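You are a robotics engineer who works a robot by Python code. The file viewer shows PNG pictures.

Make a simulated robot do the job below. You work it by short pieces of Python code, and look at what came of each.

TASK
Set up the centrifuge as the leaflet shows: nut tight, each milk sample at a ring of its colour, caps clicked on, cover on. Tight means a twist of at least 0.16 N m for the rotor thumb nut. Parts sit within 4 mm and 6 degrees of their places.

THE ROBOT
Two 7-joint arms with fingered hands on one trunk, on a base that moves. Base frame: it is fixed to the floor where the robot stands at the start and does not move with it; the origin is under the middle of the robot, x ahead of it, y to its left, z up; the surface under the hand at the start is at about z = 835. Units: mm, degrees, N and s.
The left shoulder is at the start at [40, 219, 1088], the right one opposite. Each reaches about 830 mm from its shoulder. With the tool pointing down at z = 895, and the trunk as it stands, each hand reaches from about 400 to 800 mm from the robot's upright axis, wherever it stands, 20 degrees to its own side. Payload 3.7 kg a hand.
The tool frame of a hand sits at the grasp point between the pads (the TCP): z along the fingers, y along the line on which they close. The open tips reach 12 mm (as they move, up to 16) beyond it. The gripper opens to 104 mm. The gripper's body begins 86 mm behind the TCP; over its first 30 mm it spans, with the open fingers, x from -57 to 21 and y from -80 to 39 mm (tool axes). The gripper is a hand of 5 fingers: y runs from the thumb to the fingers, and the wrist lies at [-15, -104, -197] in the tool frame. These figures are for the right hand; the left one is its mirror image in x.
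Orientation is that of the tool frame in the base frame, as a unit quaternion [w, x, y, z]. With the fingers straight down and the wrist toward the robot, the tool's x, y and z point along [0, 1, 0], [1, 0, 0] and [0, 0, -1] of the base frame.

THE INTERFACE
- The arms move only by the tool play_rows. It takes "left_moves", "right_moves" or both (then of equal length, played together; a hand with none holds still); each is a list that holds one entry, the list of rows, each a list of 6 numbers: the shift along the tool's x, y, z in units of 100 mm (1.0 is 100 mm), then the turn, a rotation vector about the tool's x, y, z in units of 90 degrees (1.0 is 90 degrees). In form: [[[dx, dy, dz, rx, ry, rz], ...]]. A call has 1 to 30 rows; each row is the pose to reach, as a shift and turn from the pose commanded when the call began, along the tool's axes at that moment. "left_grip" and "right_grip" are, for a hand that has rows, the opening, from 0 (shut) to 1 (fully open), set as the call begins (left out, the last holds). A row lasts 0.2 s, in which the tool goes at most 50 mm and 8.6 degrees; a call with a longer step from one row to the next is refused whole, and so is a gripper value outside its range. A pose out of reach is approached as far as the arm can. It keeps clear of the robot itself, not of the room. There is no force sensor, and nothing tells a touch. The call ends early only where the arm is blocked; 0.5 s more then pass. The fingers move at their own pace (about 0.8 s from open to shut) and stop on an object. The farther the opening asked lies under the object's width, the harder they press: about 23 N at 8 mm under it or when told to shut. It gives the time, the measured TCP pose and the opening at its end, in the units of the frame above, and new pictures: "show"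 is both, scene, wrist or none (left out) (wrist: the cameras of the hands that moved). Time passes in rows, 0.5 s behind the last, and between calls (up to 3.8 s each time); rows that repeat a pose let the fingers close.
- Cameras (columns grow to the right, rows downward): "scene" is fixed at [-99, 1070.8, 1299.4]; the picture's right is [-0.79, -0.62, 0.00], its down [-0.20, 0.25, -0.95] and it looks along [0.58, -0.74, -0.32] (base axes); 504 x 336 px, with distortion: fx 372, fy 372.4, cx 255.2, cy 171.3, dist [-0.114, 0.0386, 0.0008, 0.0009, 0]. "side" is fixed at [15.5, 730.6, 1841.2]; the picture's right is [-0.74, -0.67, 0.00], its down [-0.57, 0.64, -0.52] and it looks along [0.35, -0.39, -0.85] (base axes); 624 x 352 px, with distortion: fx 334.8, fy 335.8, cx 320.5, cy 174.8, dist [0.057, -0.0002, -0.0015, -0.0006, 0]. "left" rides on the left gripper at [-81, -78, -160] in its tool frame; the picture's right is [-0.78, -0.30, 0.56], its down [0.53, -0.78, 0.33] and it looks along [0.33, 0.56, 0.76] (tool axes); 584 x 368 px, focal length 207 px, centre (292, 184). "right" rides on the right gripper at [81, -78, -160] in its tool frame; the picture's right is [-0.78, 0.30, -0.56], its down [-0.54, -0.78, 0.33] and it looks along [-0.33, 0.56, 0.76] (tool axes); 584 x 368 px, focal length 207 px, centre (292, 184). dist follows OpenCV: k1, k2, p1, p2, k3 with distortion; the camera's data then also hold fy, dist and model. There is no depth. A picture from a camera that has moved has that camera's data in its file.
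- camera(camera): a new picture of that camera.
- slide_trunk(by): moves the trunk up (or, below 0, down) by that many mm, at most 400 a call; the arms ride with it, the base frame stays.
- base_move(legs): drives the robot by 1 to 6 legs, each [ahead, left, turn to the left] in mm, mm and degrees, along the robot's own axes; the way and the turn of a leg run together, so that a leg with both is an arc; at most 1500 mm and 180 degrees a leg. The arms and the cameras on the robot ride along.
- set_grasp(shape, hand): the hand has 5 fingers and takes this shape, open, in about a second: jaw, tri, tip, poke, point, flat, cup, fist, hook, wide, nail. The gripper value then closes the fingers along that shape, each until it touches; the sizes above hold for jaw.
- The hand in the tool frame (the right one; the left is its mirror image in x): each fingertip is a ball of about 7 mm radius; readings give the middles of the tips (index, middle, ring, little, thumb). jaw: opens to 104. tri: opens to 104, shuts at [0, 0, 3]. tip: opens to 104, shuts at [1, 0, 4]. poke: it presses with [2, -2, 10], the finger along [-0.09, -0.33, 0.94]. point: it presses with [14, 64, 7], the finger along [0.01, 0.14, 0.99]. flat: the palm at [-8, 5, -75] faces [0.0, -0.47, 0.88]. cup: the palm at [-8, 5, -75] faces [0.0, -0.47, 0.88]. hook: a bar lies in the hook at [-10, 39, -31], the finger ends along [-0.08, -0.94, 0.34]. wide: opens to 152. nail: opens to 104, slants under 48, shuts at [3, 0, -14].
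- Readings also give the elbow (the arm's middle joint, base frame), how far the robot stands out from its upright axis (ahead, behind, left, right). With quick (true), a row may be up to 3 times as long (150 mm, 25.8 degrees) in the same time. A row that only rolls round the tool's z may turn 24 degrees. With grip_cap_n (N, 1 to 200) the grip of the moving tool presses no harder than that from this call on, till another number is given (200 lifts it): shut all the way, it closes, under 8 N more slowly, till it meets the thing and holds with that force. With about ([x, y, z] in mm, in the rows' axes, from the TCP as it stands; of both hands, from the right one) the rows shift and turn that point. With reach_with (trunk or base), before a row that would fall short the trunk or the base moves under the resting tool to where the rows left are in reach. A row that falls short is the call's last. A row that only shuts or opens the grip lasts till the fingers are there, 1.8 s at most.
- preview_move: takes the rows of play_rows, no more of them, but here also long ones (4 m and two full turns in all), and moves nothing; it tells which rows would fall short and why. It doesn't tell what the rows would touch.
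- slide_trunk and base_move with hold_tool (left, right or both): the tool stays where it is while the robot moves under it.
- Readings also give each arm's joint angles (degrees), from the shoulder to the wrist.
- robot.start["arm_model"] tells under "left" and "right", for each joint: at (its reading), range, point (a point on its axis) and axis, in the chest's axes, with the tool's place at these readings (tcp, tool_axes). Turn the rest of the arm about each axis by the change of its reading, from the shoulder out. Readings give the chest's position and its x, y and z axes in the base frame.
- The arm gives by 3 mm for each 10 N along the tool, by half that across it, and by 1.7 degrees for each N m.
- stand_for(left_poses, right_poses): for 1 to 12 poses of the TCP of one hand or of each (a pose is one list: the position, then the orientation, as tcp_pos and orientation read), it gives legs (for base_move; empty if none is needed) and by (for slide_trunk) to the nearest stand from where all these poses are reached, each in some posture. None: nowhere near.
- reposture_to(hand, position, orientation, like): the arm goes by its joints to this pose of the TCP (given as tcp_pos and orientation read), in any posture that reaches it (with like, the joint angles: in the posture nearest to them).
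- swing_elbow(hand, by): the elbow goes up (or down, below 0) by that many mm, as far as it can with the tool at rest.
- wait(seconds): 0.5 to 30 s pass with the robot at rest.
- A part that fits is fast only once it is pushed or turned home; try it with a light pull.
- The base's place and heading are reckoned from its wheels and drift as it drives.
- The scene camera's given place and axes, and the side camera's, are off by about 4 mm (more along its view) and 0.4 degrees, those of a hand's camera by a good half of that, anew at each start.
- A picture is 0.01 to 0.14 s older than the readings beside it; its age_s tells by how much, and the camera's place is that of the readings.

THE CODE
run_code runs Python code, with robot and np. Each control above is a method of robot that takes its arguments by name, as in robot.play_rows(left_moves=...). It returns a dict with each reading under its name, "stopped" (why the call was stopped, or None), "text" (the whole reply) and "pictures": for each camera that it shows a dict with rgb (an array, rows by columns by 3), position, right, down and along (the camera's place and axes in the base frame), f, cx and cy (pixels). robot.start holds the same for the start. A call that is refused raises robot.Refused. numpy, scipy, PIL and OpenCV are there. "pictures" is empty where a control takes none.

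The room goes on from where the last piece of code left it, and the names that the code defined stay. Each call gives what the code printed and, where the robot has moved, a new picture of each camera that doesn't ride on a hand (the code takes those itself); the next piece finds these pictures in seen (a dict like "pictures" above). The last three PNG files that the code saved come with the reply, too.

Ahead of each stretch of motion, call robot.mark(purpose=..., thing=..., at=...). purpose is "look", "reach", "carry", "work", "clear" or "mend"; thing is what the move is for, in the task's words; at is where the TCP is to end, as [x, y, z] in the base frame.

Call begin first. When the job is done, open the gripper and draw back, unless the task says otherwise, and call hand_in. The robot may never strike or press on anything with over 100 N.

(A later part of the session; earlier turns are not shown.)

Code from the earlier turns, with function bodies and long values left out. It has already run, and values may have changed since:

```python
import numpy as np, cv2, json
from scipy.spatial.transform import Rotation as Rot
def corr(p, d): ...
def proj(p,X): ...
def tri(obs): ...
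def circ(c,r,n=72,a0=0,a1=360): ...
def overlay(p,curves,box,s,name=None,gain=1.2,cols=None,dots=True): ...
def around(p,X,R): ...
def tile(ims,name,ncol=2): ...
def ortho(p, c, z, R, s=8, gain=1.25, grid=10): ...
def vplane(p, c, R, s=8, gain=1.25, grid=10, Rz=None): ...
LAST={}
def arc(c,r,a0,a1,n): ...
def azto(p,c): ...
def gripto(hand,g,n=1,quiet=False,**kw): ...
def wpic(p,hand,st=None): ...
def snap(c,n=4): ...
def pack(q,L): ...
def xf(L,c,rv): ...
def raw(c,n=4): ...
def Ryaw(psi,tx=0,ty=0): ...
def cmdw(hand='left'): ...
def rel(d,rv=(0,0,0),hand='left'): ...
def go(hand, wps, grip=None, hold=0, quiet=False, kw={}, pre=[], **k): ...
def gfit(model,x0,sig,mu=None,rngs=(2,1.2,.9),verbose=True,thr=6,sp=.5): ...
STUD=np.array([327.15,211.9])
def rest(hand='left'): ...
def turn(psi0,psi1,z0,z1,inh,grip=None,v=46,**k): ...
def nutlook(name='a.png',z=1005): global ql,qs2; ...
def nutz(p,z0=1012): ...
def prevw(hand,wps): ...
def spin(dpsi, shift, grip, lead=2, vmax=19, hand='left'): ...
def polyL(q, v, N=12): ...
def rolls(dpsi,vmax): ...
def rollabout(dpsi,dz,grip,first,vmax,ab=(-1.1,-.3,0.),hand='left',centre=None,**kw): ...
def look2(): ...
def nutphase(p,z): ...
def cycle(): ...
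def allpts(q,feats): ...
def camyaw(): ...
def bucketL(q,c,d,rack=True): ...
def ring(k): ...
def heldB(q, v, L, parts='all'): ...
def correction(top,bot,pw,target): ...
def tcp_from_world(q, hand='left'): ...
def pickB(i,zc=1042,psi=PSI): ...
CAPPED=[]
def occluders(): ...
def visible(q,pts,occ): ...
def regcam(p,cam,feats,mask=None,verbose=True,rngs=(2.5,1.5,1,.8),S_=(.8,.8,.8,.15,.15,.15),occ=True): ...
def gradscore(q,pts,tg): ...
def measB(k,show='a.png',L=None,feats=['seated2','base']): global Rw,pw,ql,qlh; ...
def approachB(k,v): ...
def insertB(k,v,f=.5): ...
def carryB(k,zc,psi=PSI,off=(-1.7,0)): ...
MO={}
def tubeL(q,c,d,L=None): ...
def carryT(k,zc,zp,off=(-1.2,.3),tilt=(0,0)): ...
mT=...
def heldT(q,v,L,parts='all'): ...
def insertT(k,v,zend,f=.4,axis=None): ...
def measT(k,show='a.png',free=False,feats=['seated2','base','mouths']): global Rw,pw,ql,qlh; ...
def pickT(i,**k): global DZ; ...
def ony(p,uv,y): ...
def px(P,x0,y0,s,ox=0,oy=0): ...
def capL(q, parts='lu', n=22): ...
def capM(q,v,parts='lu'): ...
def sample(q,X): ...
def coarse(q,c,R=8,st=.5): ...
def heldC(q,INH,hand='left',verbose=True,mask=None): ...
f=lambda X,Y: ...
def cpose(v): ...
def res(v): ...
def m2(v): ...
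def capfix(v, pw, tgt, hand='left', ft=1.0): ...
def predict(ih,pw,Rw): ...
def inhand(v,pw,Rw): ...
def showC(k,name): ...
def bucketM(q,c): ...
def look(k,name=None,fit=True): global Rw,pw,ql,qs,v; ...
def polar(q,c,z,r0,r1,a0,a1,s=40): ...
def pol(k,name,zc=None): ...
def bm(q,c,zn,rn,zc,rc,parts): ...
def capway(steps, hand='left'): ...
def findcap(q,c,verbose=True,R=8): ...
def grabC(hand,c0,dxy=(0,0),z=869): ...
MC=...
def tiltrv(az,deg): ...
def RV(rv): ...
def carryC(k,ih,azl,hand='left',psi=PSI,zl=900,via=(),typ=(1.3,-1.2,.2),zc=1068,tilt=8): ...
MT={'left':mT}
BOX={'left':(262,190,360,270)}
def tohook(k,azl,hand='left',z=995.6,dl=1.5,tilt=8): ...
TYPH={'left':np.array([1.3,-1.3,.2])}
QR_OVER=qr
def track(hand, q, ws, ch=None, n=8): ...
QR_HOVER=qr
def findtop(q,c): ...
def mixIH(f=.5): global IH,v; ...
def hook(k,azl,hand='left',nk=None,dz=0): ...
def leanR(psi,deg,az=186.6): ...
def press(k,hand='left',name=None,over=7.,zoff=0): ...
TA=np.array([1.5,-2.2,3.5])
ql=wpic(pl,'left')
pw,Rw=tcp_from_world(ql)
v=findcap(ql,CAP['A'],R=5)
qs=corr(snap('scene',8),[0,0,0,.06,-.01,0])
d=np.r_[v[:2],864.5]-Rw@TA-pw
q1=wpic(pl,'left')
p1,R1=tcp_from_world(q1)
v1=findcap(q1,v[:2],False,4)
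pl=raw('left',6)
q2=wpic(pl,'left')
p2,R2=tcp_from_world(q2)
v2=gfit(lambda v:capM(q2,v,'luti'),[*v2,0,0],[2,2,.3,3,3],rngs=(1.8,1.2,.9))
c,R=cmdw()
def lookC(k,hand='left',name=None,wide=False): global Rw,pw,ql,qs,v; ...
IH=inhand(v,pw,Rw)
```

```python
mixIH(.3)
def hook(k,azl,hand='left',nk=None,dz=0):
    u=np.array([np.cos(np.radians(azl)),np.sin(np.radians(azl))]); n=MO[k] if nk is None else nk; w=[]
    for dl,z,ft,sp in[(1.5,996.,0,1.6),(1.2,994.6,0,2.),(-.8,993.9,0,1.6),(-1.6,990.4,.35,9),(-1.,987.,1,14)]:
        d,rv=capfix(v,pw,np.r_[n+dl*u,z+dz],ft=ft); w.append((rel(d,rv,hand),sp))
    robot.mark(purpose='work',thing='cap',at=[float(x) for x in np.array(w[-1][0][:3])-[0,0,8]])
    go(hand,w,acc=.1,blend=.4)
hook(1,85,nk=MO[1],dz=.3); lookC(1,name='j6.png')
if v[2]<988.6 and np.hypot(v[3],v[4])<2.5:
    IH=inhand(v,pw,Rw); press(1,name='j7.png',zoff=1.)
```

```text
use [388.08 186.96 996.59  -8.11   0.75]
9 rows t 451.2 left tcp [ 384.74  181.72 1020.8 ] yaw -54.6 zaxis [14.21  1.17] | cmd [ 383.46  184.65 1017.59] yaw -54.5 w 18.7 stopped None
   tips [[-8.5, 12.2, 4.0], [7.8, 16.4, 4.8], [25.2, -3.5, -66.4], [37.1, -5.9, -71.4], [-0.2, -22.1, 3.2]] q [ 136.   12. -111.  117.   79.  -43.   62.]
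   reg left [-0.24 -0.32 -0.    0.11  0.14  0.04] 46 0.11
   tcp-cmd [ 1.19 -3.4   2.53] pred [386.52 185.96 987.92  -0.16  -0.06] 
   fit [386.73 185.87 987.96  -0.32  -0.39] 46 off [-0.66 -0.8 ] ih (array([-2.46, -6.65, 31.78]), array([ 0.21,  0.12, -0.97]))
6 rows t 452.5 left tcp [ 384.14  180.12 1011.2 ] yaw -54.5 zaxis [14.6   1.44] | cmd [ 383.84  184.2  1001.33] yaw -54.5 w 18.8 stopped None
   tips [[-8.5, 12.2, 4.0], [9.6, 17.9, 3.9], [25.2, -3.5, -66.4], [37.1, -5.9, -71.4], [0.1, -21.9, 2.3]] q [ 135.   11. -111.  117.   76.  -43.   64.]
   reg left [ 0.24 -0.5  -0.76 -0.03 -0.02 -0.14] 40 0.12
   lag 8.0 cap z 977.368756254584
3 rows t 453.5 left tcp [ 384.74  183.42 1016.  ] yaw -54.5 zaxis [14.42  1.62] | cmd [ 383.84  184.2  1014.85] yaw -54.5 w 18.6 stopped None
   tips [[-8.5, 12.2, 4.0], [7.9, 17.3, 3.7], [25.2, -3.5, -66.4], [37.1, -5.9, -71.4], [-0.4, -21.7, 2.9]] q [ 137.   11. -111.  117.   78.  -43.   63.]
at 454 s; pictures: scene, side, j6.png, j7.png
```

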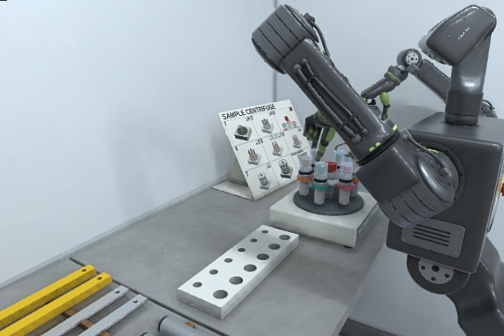

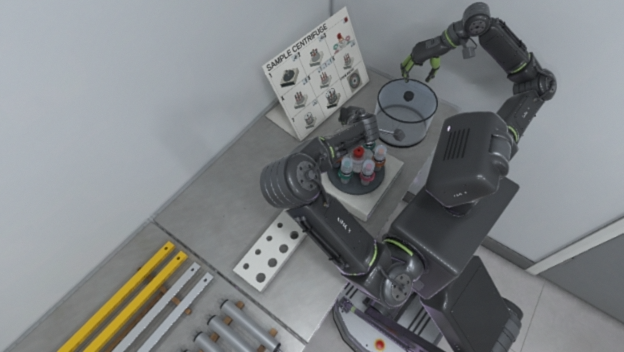

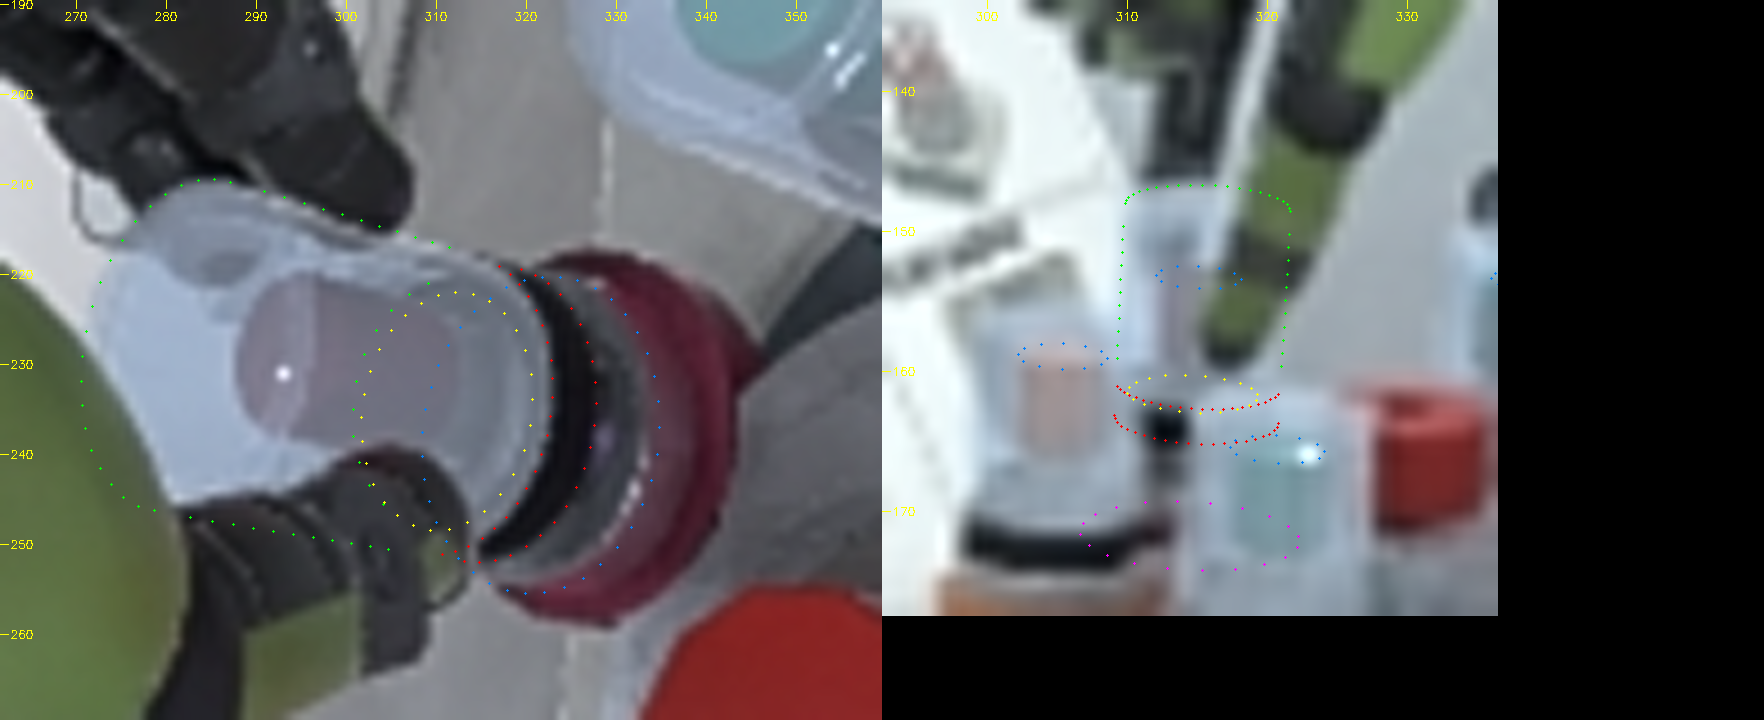

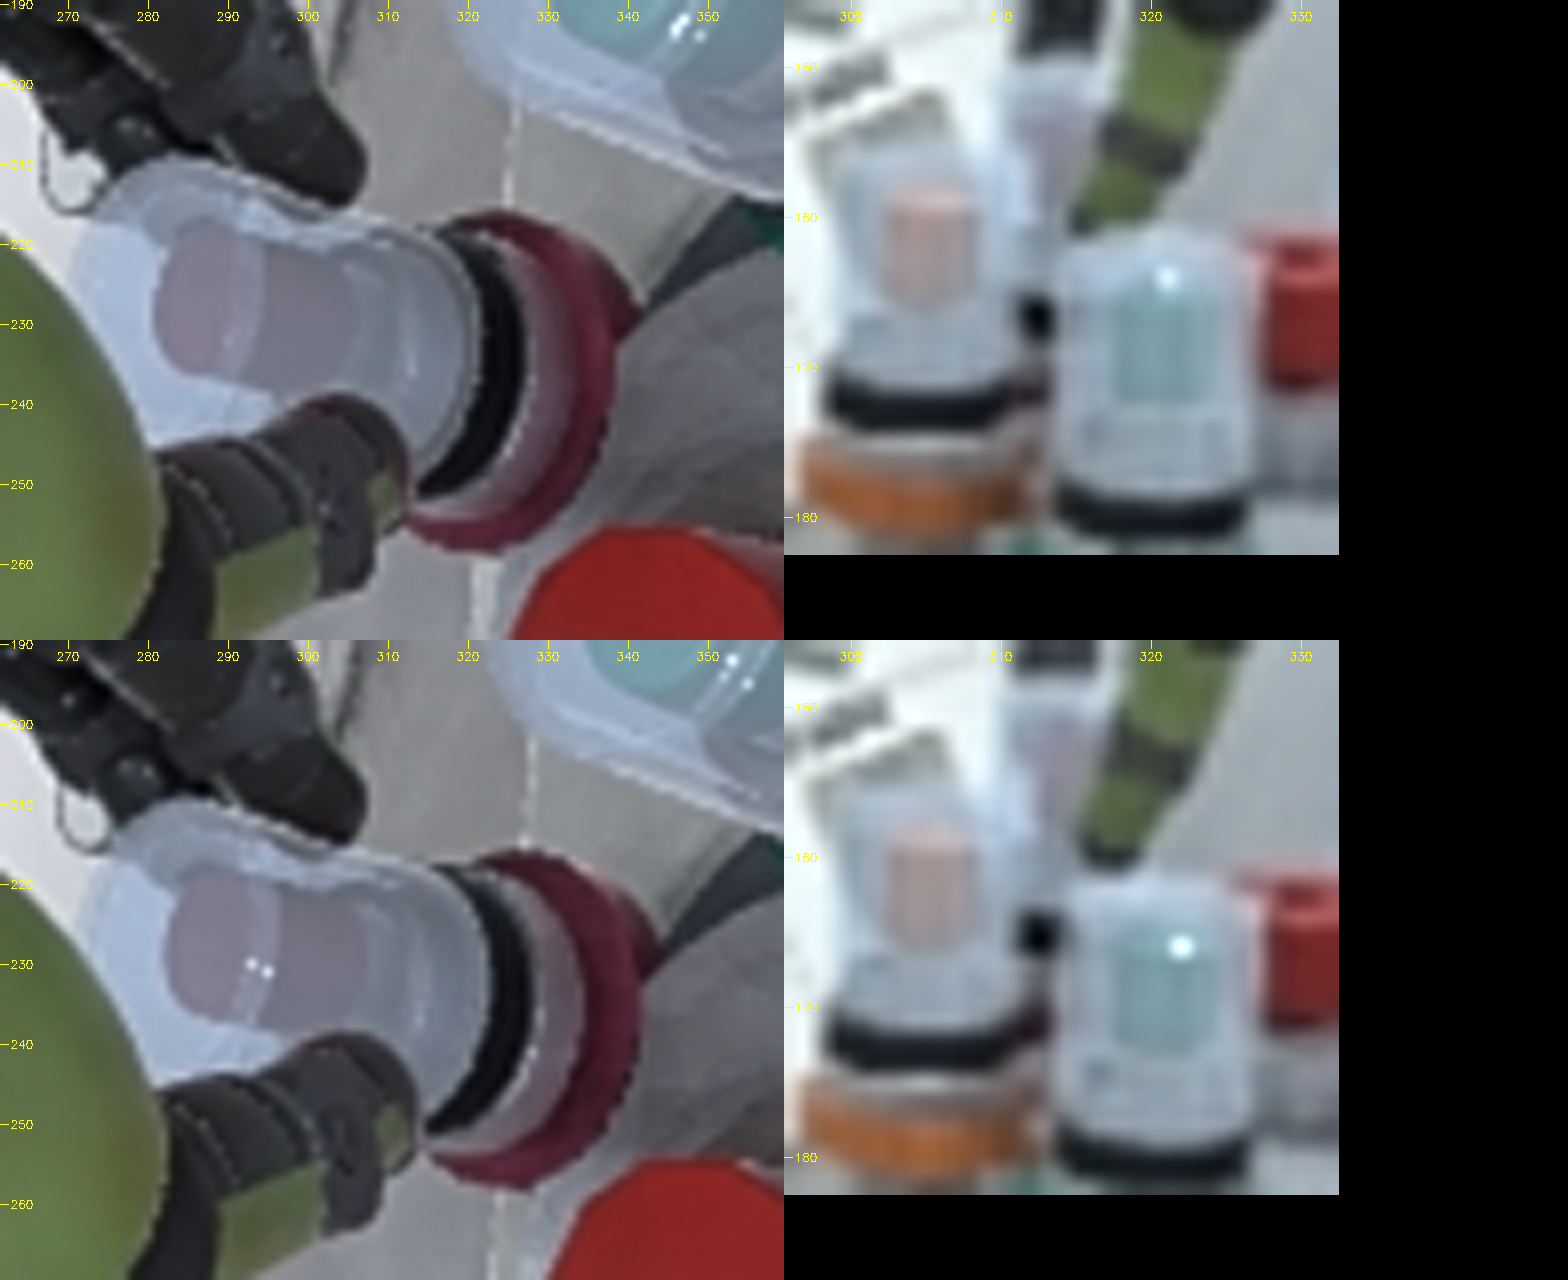

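```python
go('left',[(rel([0,0,-6.]),4)],acc=.1)
CAPPED.append(1); MO[1]=ring(1).copy()
robot.mark(purpose='clear',thing='cap',at=[440.,445.,1075.])
c,R=cmdw()
go('left',[([c[0],c[1],1066,R],25),[440,445,1075,-53.4]],grip=.47,pre=[[0,0,0],[0,0,.5]],blend=[18,0],acc=.24)
print(LAST['left_elbow'])
pl=raw('left',10); ql=regcam(pl,'left',['seated2','base'],mT); QL_SIDE=ql
pr=raw('right',10); qr=regcam(pr,'right',['seated2','base'],MT['right'])
cur=[np.vstack([circ([*ring(k),978.3],16.4,16) for k in range(6)]),np.vstack([circ([*ring(k),1022.5],16.3,16) for k in range(6)]),circ([*STUD,905],96,60)]
overlay(ql,cur,(340,0,584,220),6,'k1.png',1.4); overlay(qr,cur,(20,0,240,150),7,'k2.png',1.4)
```

```text
2 rows t 454.3 left tcp [ 384.14  182.62 1011.8 ] yaw -54.5 zaxis [14.6   1.44] | cmd [ 383.84  184.2  1008.85] yaw -54.5 w 18.9 stopped None
   tips [[-8.5, 12.2, 4.0], [8.4, 18.1, 4.2], [25.2, -3.5, -66.4], [37.1, -5.9, -71.4], [-0.4, -21.7, 2.9]] q [ 136.   11. -111.  117.   77.  -43.   64.]
13 rows t 458.8 left tcp [ 441.94  444.25 1076.6 ] yaw -53.3 zaxis [0.07 0.14] | cmd [ 440.  445. 1075.] yaw -53.4 w 49.7 stopped None
   tips [[-8.9, 32.0, 4.4], [8.2, 31.9, 3.2], [24.8, -7.4, -55.3], [35.7, -7.9, -61.5], [-0.4, -32.4, 3.2]] q [ 131.   55. -106.  106.  118.  -64.   -3.]
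[194.5, 745.7, 1212.4]
   reg left [ 0.43 -0.84 -0.52  0.01 -0.01 -0.15] 60 0.2
   reg right [-0.07 -0.06  0.2   0.05 -0.   -0.13] 47 0.11
at 459 s; pictures: scene, side, k1.png, k2.png
```

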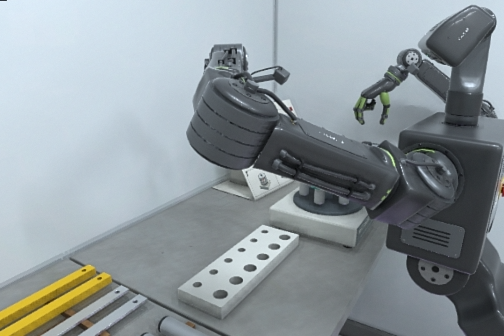

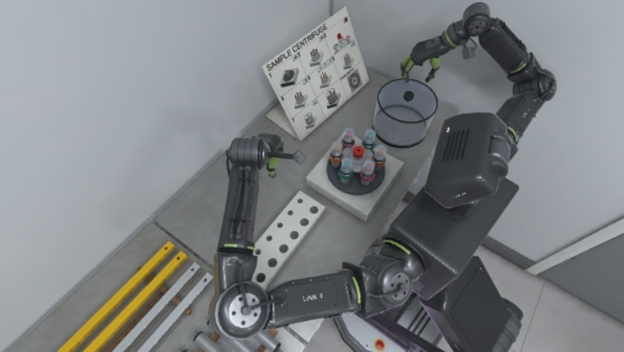

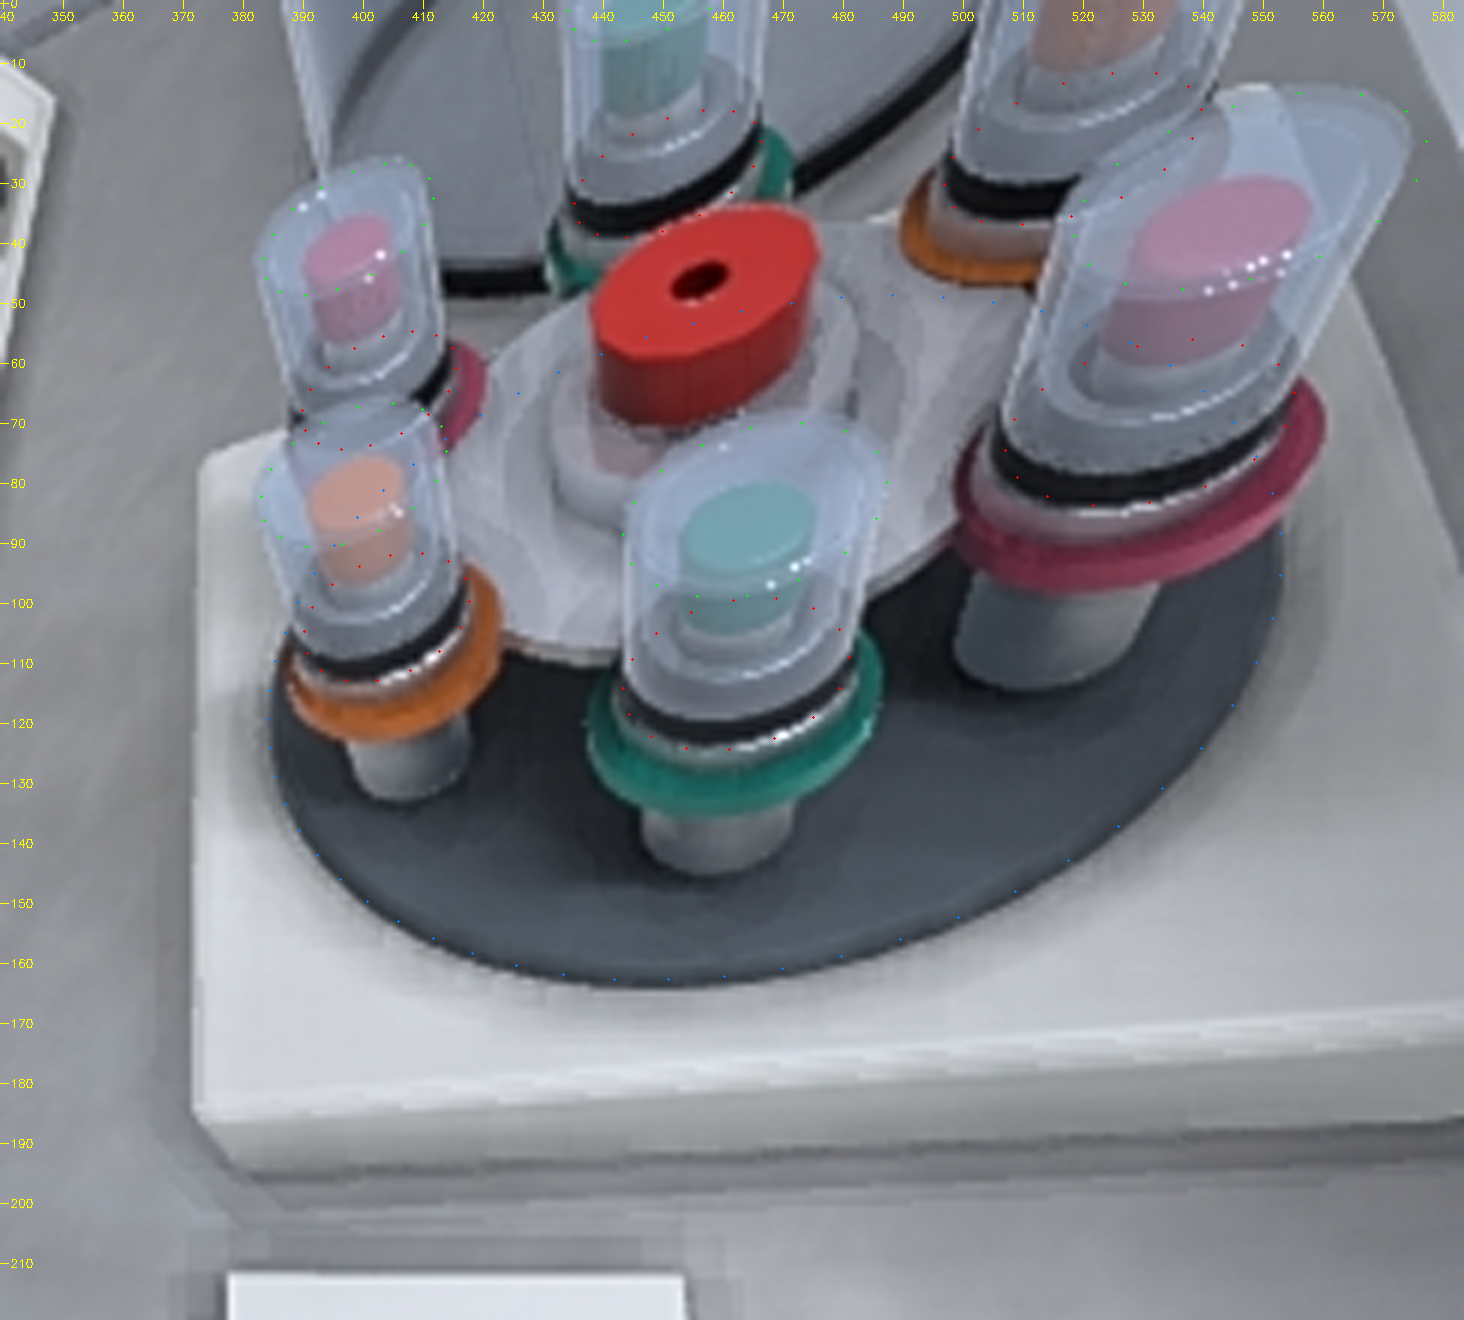

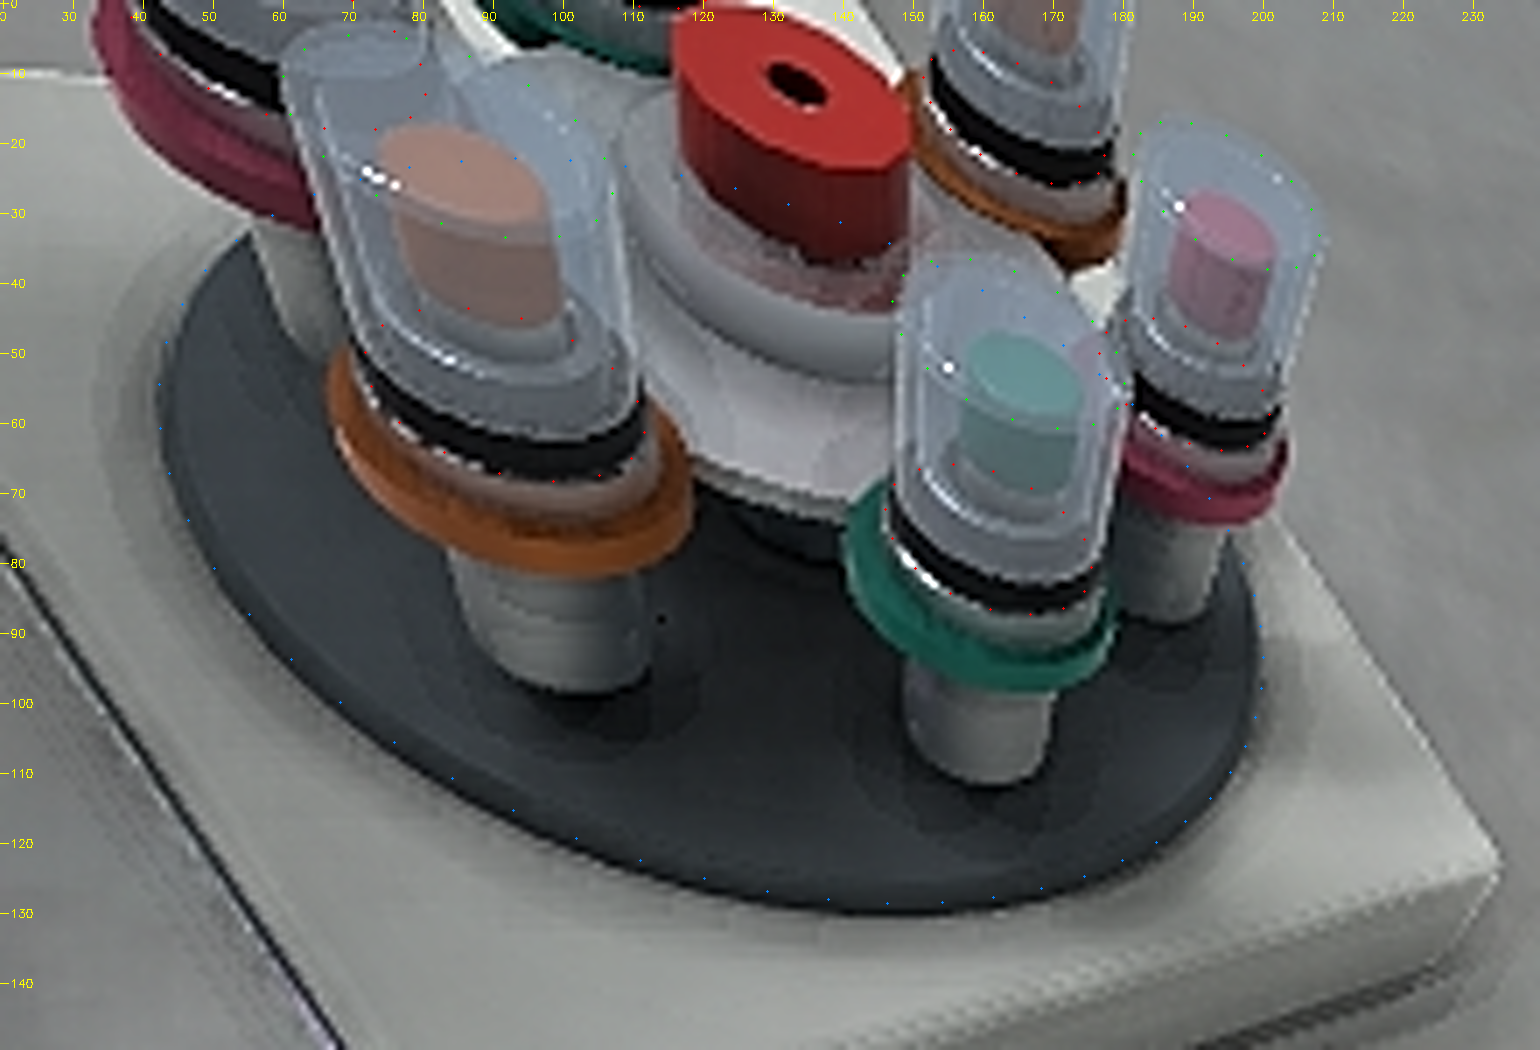

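```python
qd=snap('side',12); qs=corr(snap('scene',12),[0,0,0,.06,-.01,0])
CV=np.array([345.,-89.])
def polar2(q,c,z,r0,r1,a0,a1,s=16,W=1500,gain=1.5):
    rr=np.arange(r0,r1,1/s); aa=np.radians(np.linspace(a0,a1,W))
    X=np.stack([c[0]+rr[:,None]*np.cos(aa),c[1]+rr[:,None]*np.sin(aa),np.full((len(rr),len(aa)),float(z))],-1)
    uv=proj(q,X).astype(np.float32); im=cv2.remap(q['rgb'],uv[...,0],uv[...,1],cv2.INTER_CUBIC)
    im=np.ascontiguousarray(np.clip(im*gain,0,255).astype(np.uint8))
    for r in range(int(np.ceil(r0/2))*2,int(r1)+1,2):
        Y=int((r-r0)*s); cv2.putText(im,str(r),(2,Y+4),0,.45,(255,255,0),1)
        for X_ in range(40,W,62): cv2.circle(im,(X_,Y),1,(255,255,0),-1)
    for a in range(int(np.ceil(a0/30)*30),int(a1),30): cv2.putText(im,str(a),(int((a-a0)/(a1-a0)*W)-10,14),0,.45,(0,255,255),1)
    return im
print(QR_HOVER['position'],qr['position'],QR_OVER['position'])
tile([polar2(QR_HOVER,CV,976,92,110,-120,180),polar2(QR_HOVER,CV,836.4,92,110,-120,180),polar2(qr,CV,976,92,110,0,360),polar2(qr,CV,836.4,92,112,0,360),polar2(QR_OVER,CV,836.4,92,112,-30,330)],'k3.png',1)
tile([vplane(qs,[*CV,985],30,s=12,gain=1.3,grid=5),vplane(qr,[*CV,985],30,s=12,gain=2.,grid=5),ortho(QR_HOVER,CV,1000,30,s=12,gain=2,grid=5),ortho(qr,CV,1000,30,s=12,gain=2,grid=5)],'k4.png',2)
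```

```text
[ 362.72  -87.52 1297.88] [ 228.33  -70.51 1233.45] [ 343.46  145.81 1411.96]
at 459 s; pictures: k3.png, k4.png
```

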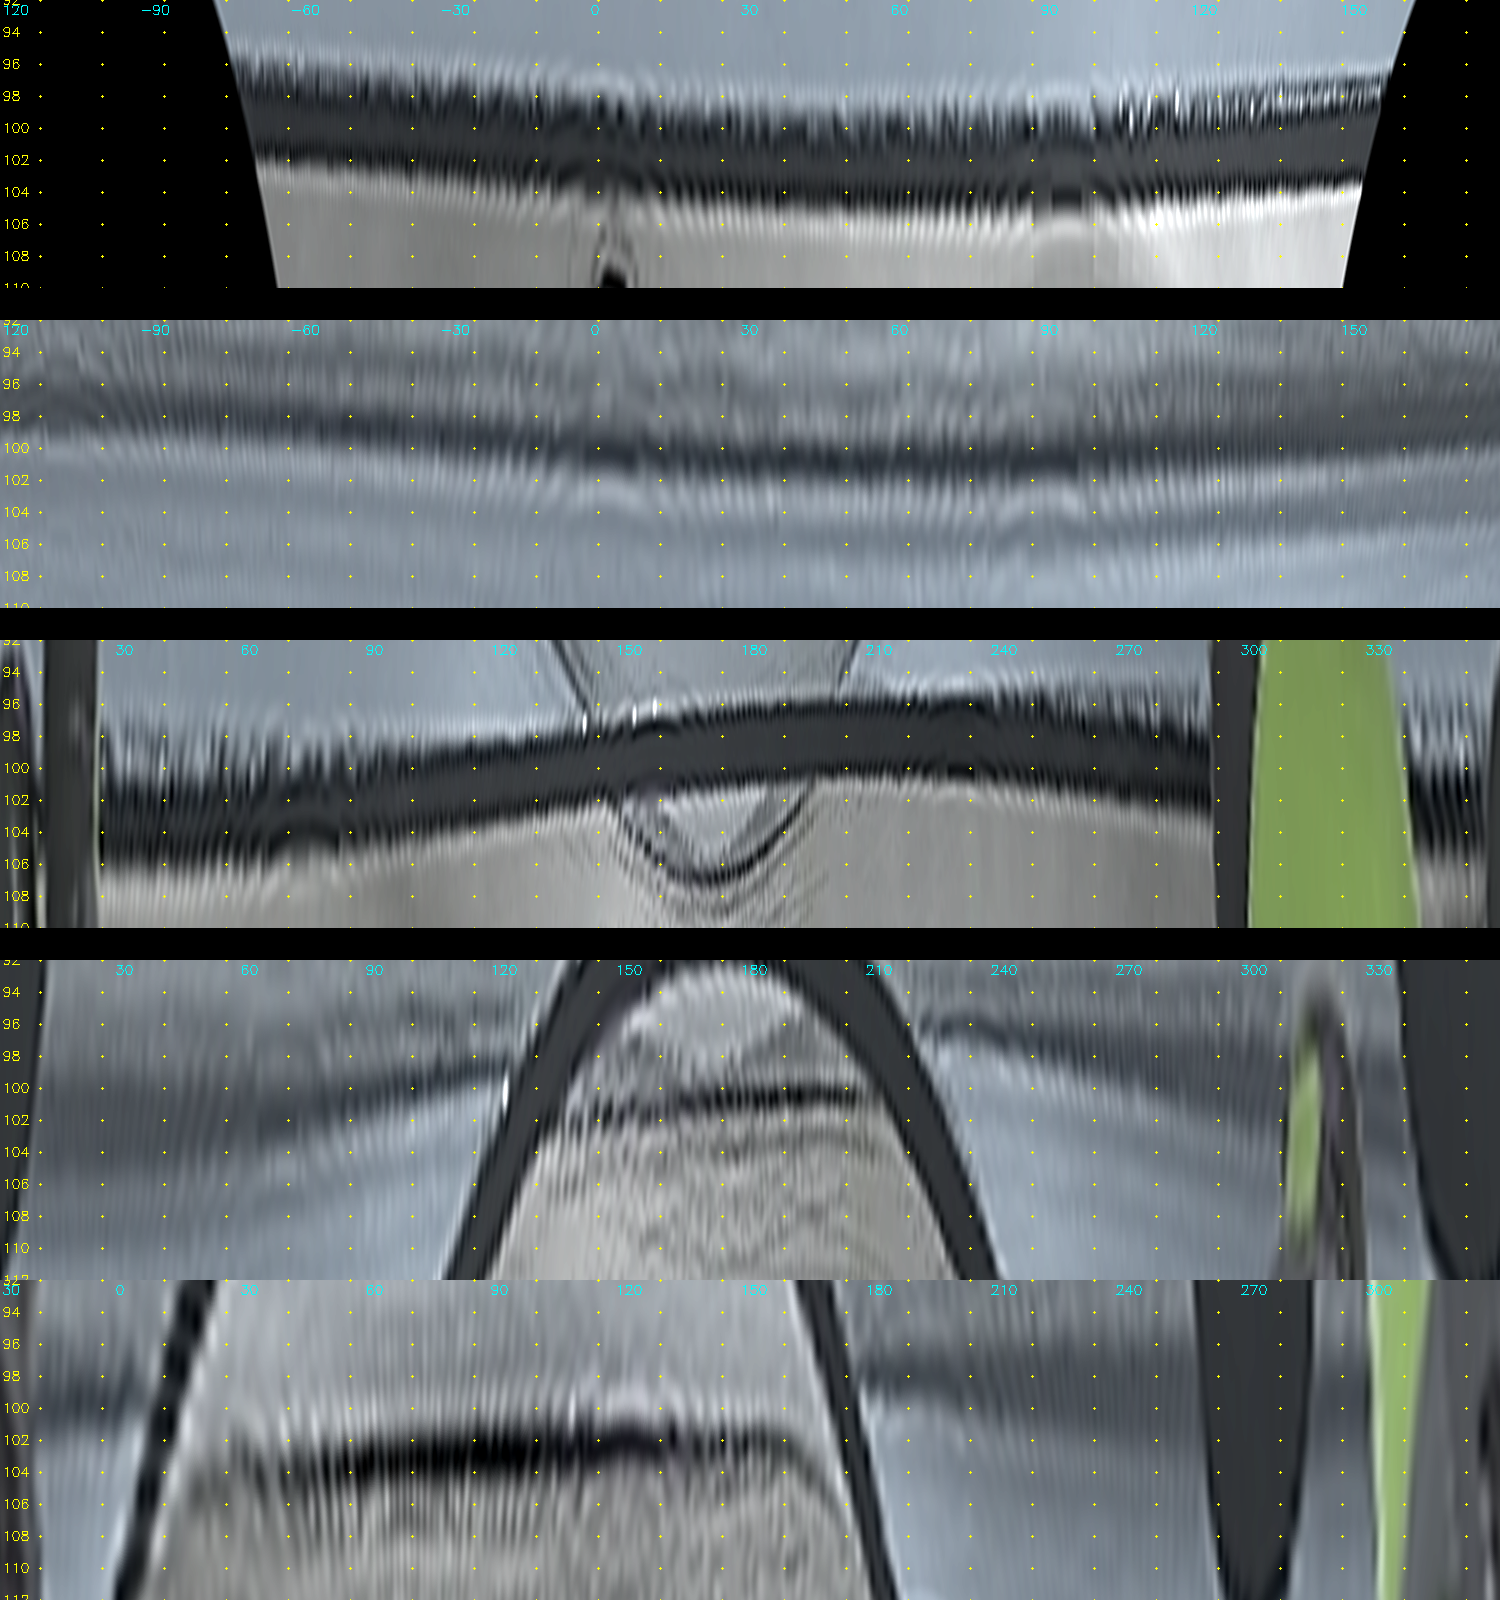

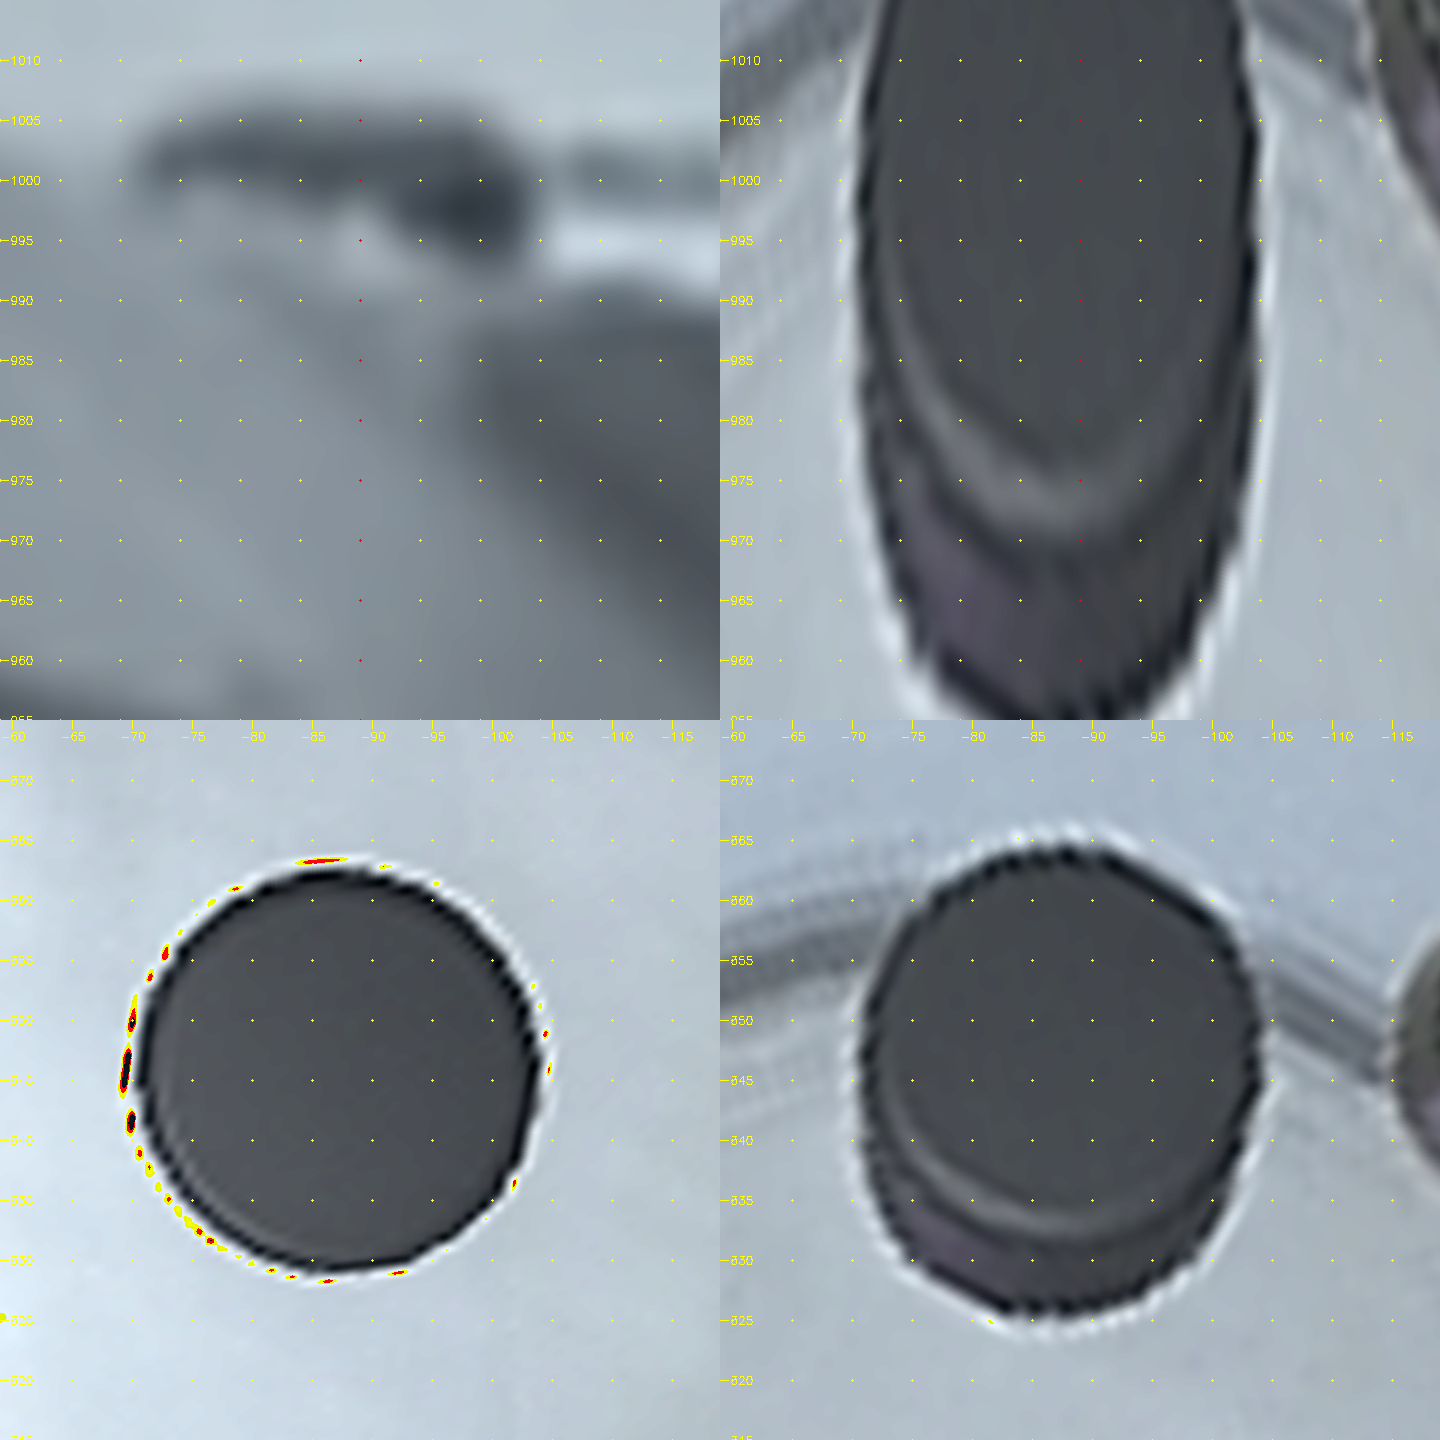

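```python
qr['mask']=MT['right']; QR_HOVER['mask']=MT['right']; QR_OVER['mask']=np.ascontiguousarray(MT['right'])
def far(q,c,r,z,n=40,m=10):
    az,d=azto(q,c)
    if d<=r: return arc([*c,z],r,0,360,n)
    h=np.degrees(np.arccos(r/d)); return arc([*c,z],r,az+h+m,az+360-h-m,n)
def near(q,c,r,z,n=20,m=5):
    az,d=azto(q,c); h=np.degrees(np.arccos(min(r/d,.99))); return arc([*c,z],r,az-h+m,az+h-m,n)
def covM(x):
    c=x[:2]; ro,zt,rk,zk,zk0,zr=x[2:8]; o=[]
    for q in(QR_HOVER,qr,QR_OVER,qd):
        L=[far(q,c,ro,zt),far(q,c,rk,zk,16)]
        if q is not QR_HOVER: L+=[near(q,c,ro,836.4),near(q,c,ro,zr),near(q,c,rk,zk0,8)]
        o+=pack(q,L)
    return o
CVX=gfit(covM,[346.2,-87.3,102.4,978,16.7,1002.5,988,972],[2,2,2,3,1,3,3,3],rngs=(1.3,1,.8))
CV=CVX[:2].copy()
tile([overlay(q,[pts],around(q,np.array([*CV,920.]),150),900/(lambda b:b[2]-b[0])(around(q,np.array([*CV,920.]),150)),None,1.3) for q,pts,tg in covM(CVX)[1::2]],'k5.png',2)
g=CV-Ryaw(35)[:2,:2]@np.array([-1.8,-2.8])
prevw('right',[[*g,997,35],[*g,1140,38],[g[0]-3,g[1]+60,1196,42],[327,212,1196,55],[327,212,1058,55]])
X=tri([(qd,np.array([425.,190])),(qs,np.array([420.,40]))]); print('head front approx',X)
```

```text
gfit [ 346.04  -87.22  102.32  979.03   16.69 1001.88  988.78  973.01] ± [0.09 0.09 0.11 0.34 0.14 0.54 0.79 0.62] n 292 good 257 med 0.11
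every row is in reach
head front approx [  75.87  396.58 1316.21]
at 459 s; pictures: scene, side, k5.png
```

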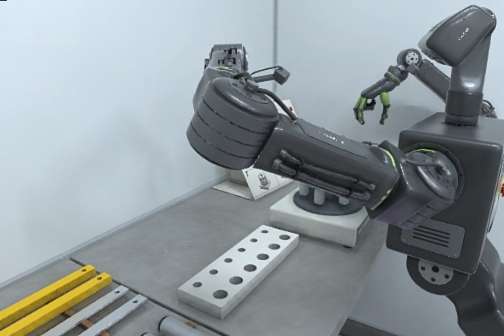

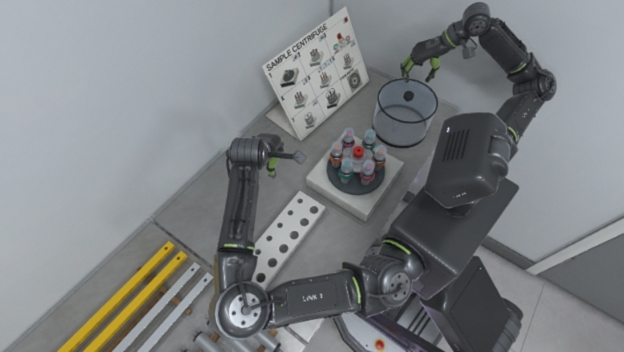

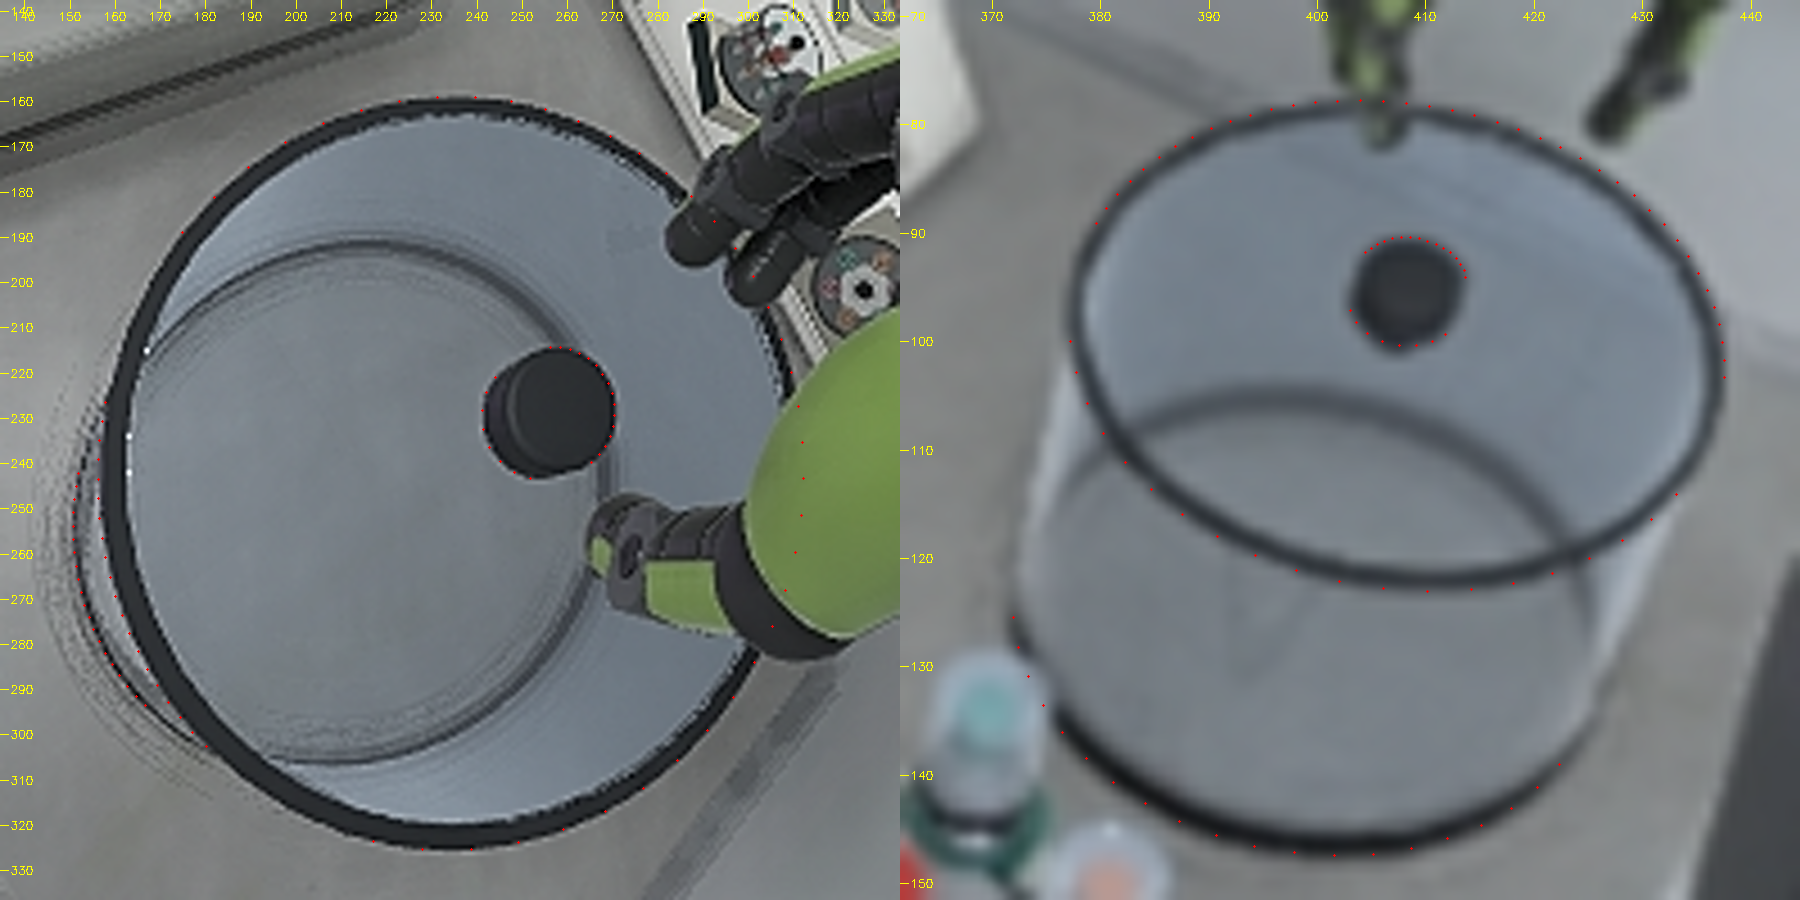

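```python
pw,Rw=tcp_from_world(qr,'right'); TK=np.array([-1.8,-2.6])
g=np.r_[CV-Rw[:2,:2]@TK,996.5]; d=g-pw; print(d)
robot.mark(purpose='reach',thing='cover',at=[float(x) for x in g])
go('right',[(rel([d[0],d[1],d[2]+28],hand='right'),25),(rel(d,hand='right'),10)],acc=.18,blend=16)
pl=raw('right',4); q1=wpic(pl,'right'); p1,R1=tcp_from_world(q1,'right'); q1['mask']=MT['right']
CVH=CVX[3]-836.4; RO=CVX[2]; KH=CVX[5]-836.4; KH0=CVX[6]-836.4
def coverL(q,parts):
    o=[]
    if 't' in parts: o.append(far(q,[0,0],RO,CVH,60))
    if 'k' in parts: o+=[far(q,[0,0],16.7,KH,16),near(q,[0,0],16.7,KH0,10)]
    if 'b' in parts: o.append(near(q,[0,0],RO,0,40))
    if 'u' in parts: o.append(near(q,[0,0],RO,8,40))
    if 'n' in parts: o.append(near(q,[0,0],RO,CVH-6,30))
    if 'i' in parts: o.append(far(q,[0,0],98.5,7,50))
    return o
def coverM(q,v,parts):
    c=np.array(v[:3],float); rv=[v[3],v[4],0] if len(v)>3 else [0,0,0]
    qq=dict(position=Rot.from_rotvec(-np.radians(rv)).apply(q['position']-c))
    return pack(q,xf(coverL(qq,parts),c,rv))
w=gfit(lambda v:coverM(q1,v,'tk'),[*CV,836.4],[2,2,1],rngs=(2,1.2,.9)); print('knob in tool',R1.T@(w+[0,0,156.6]-p1),p1)
ok=np.hypot(*((R1.T@(w+[0,0,156.6]-p1))[:2]-TK))<2.2
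if ok: gripto('right',0.0,1,grip_cap_n=200)
pl=raw('right',4); q2=wpic(pl,'right'); p2,R2=tcp_from_world(q2,'right'); q2['mask']=MT['right']
w2=gfit(lambda v:coverM(q2,v,'tk'),[*w,0,0],[2,2,1,1,1],rngs=(2,1.2,.9)); IH=inhand(w2,p2,R2); print(IH)
tile([overlay(q,[coverM(q,x,'tk')[0][1],coverM(q,x,'bi')[0][1]],(120,100,380,368),3.4,None,1.3) for q,x in((q1,w),(q2,w2))],'k6.png')
```

```text
[  9.09   7.05 -79.63]
6 rows t 461.0 right tcp [347.43 -82.64 995.7 ] yaw 34.9 zaxis [0.21 0.15] | cmd [345.49 -83.26 995.37] yaw 35.0 w 48.8 stopped None
   tips [[8.7, 32.4, 3.9], [-9.2, 30.5, 4.4], [-24.8, -6.9, -54.4], [-35.8, -7.0, -61.7], [0.2, -32.9, 3.2]] q [112.  97. -88. 121. 106. -75.  -9.]
 gfit [345.83 -86.77 835.33] ± [0.14 0.1  0.17] n 39 good 39 med 0.10
knob in tool [-1.06 -3.91  3.85] [348.41 -83.66 995.8 ]
t 462.5 right tcp [347.13 -82.54 995.3 ] yaw 34.9 zaxis [0.21 0.15] | cmd [345.49 -83.26 995.37] yaw 35.0 w 25.8 stopped None
   tips [[8.7, 14.7, 4.2], [-9.2, 16.0, 2.9], [-25.0, -7.0, -56.1], [-37.7, -7.7, -63.2], [0.4, -25.7, 3.3]] q [112.  97. -88. 121. 106. -75.  -9.]
 gfit [345.39 -87.14 835.22   0.    -0.04] ± [0.7  0.35 0.19 0.19 0.33] n 39 good 38 med 0.02
(array([ -1.39,  -4.69, 160.17]), array([ 0.,  0., -1.]))
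at 463 s; pictures: scene, side, k6.png
```

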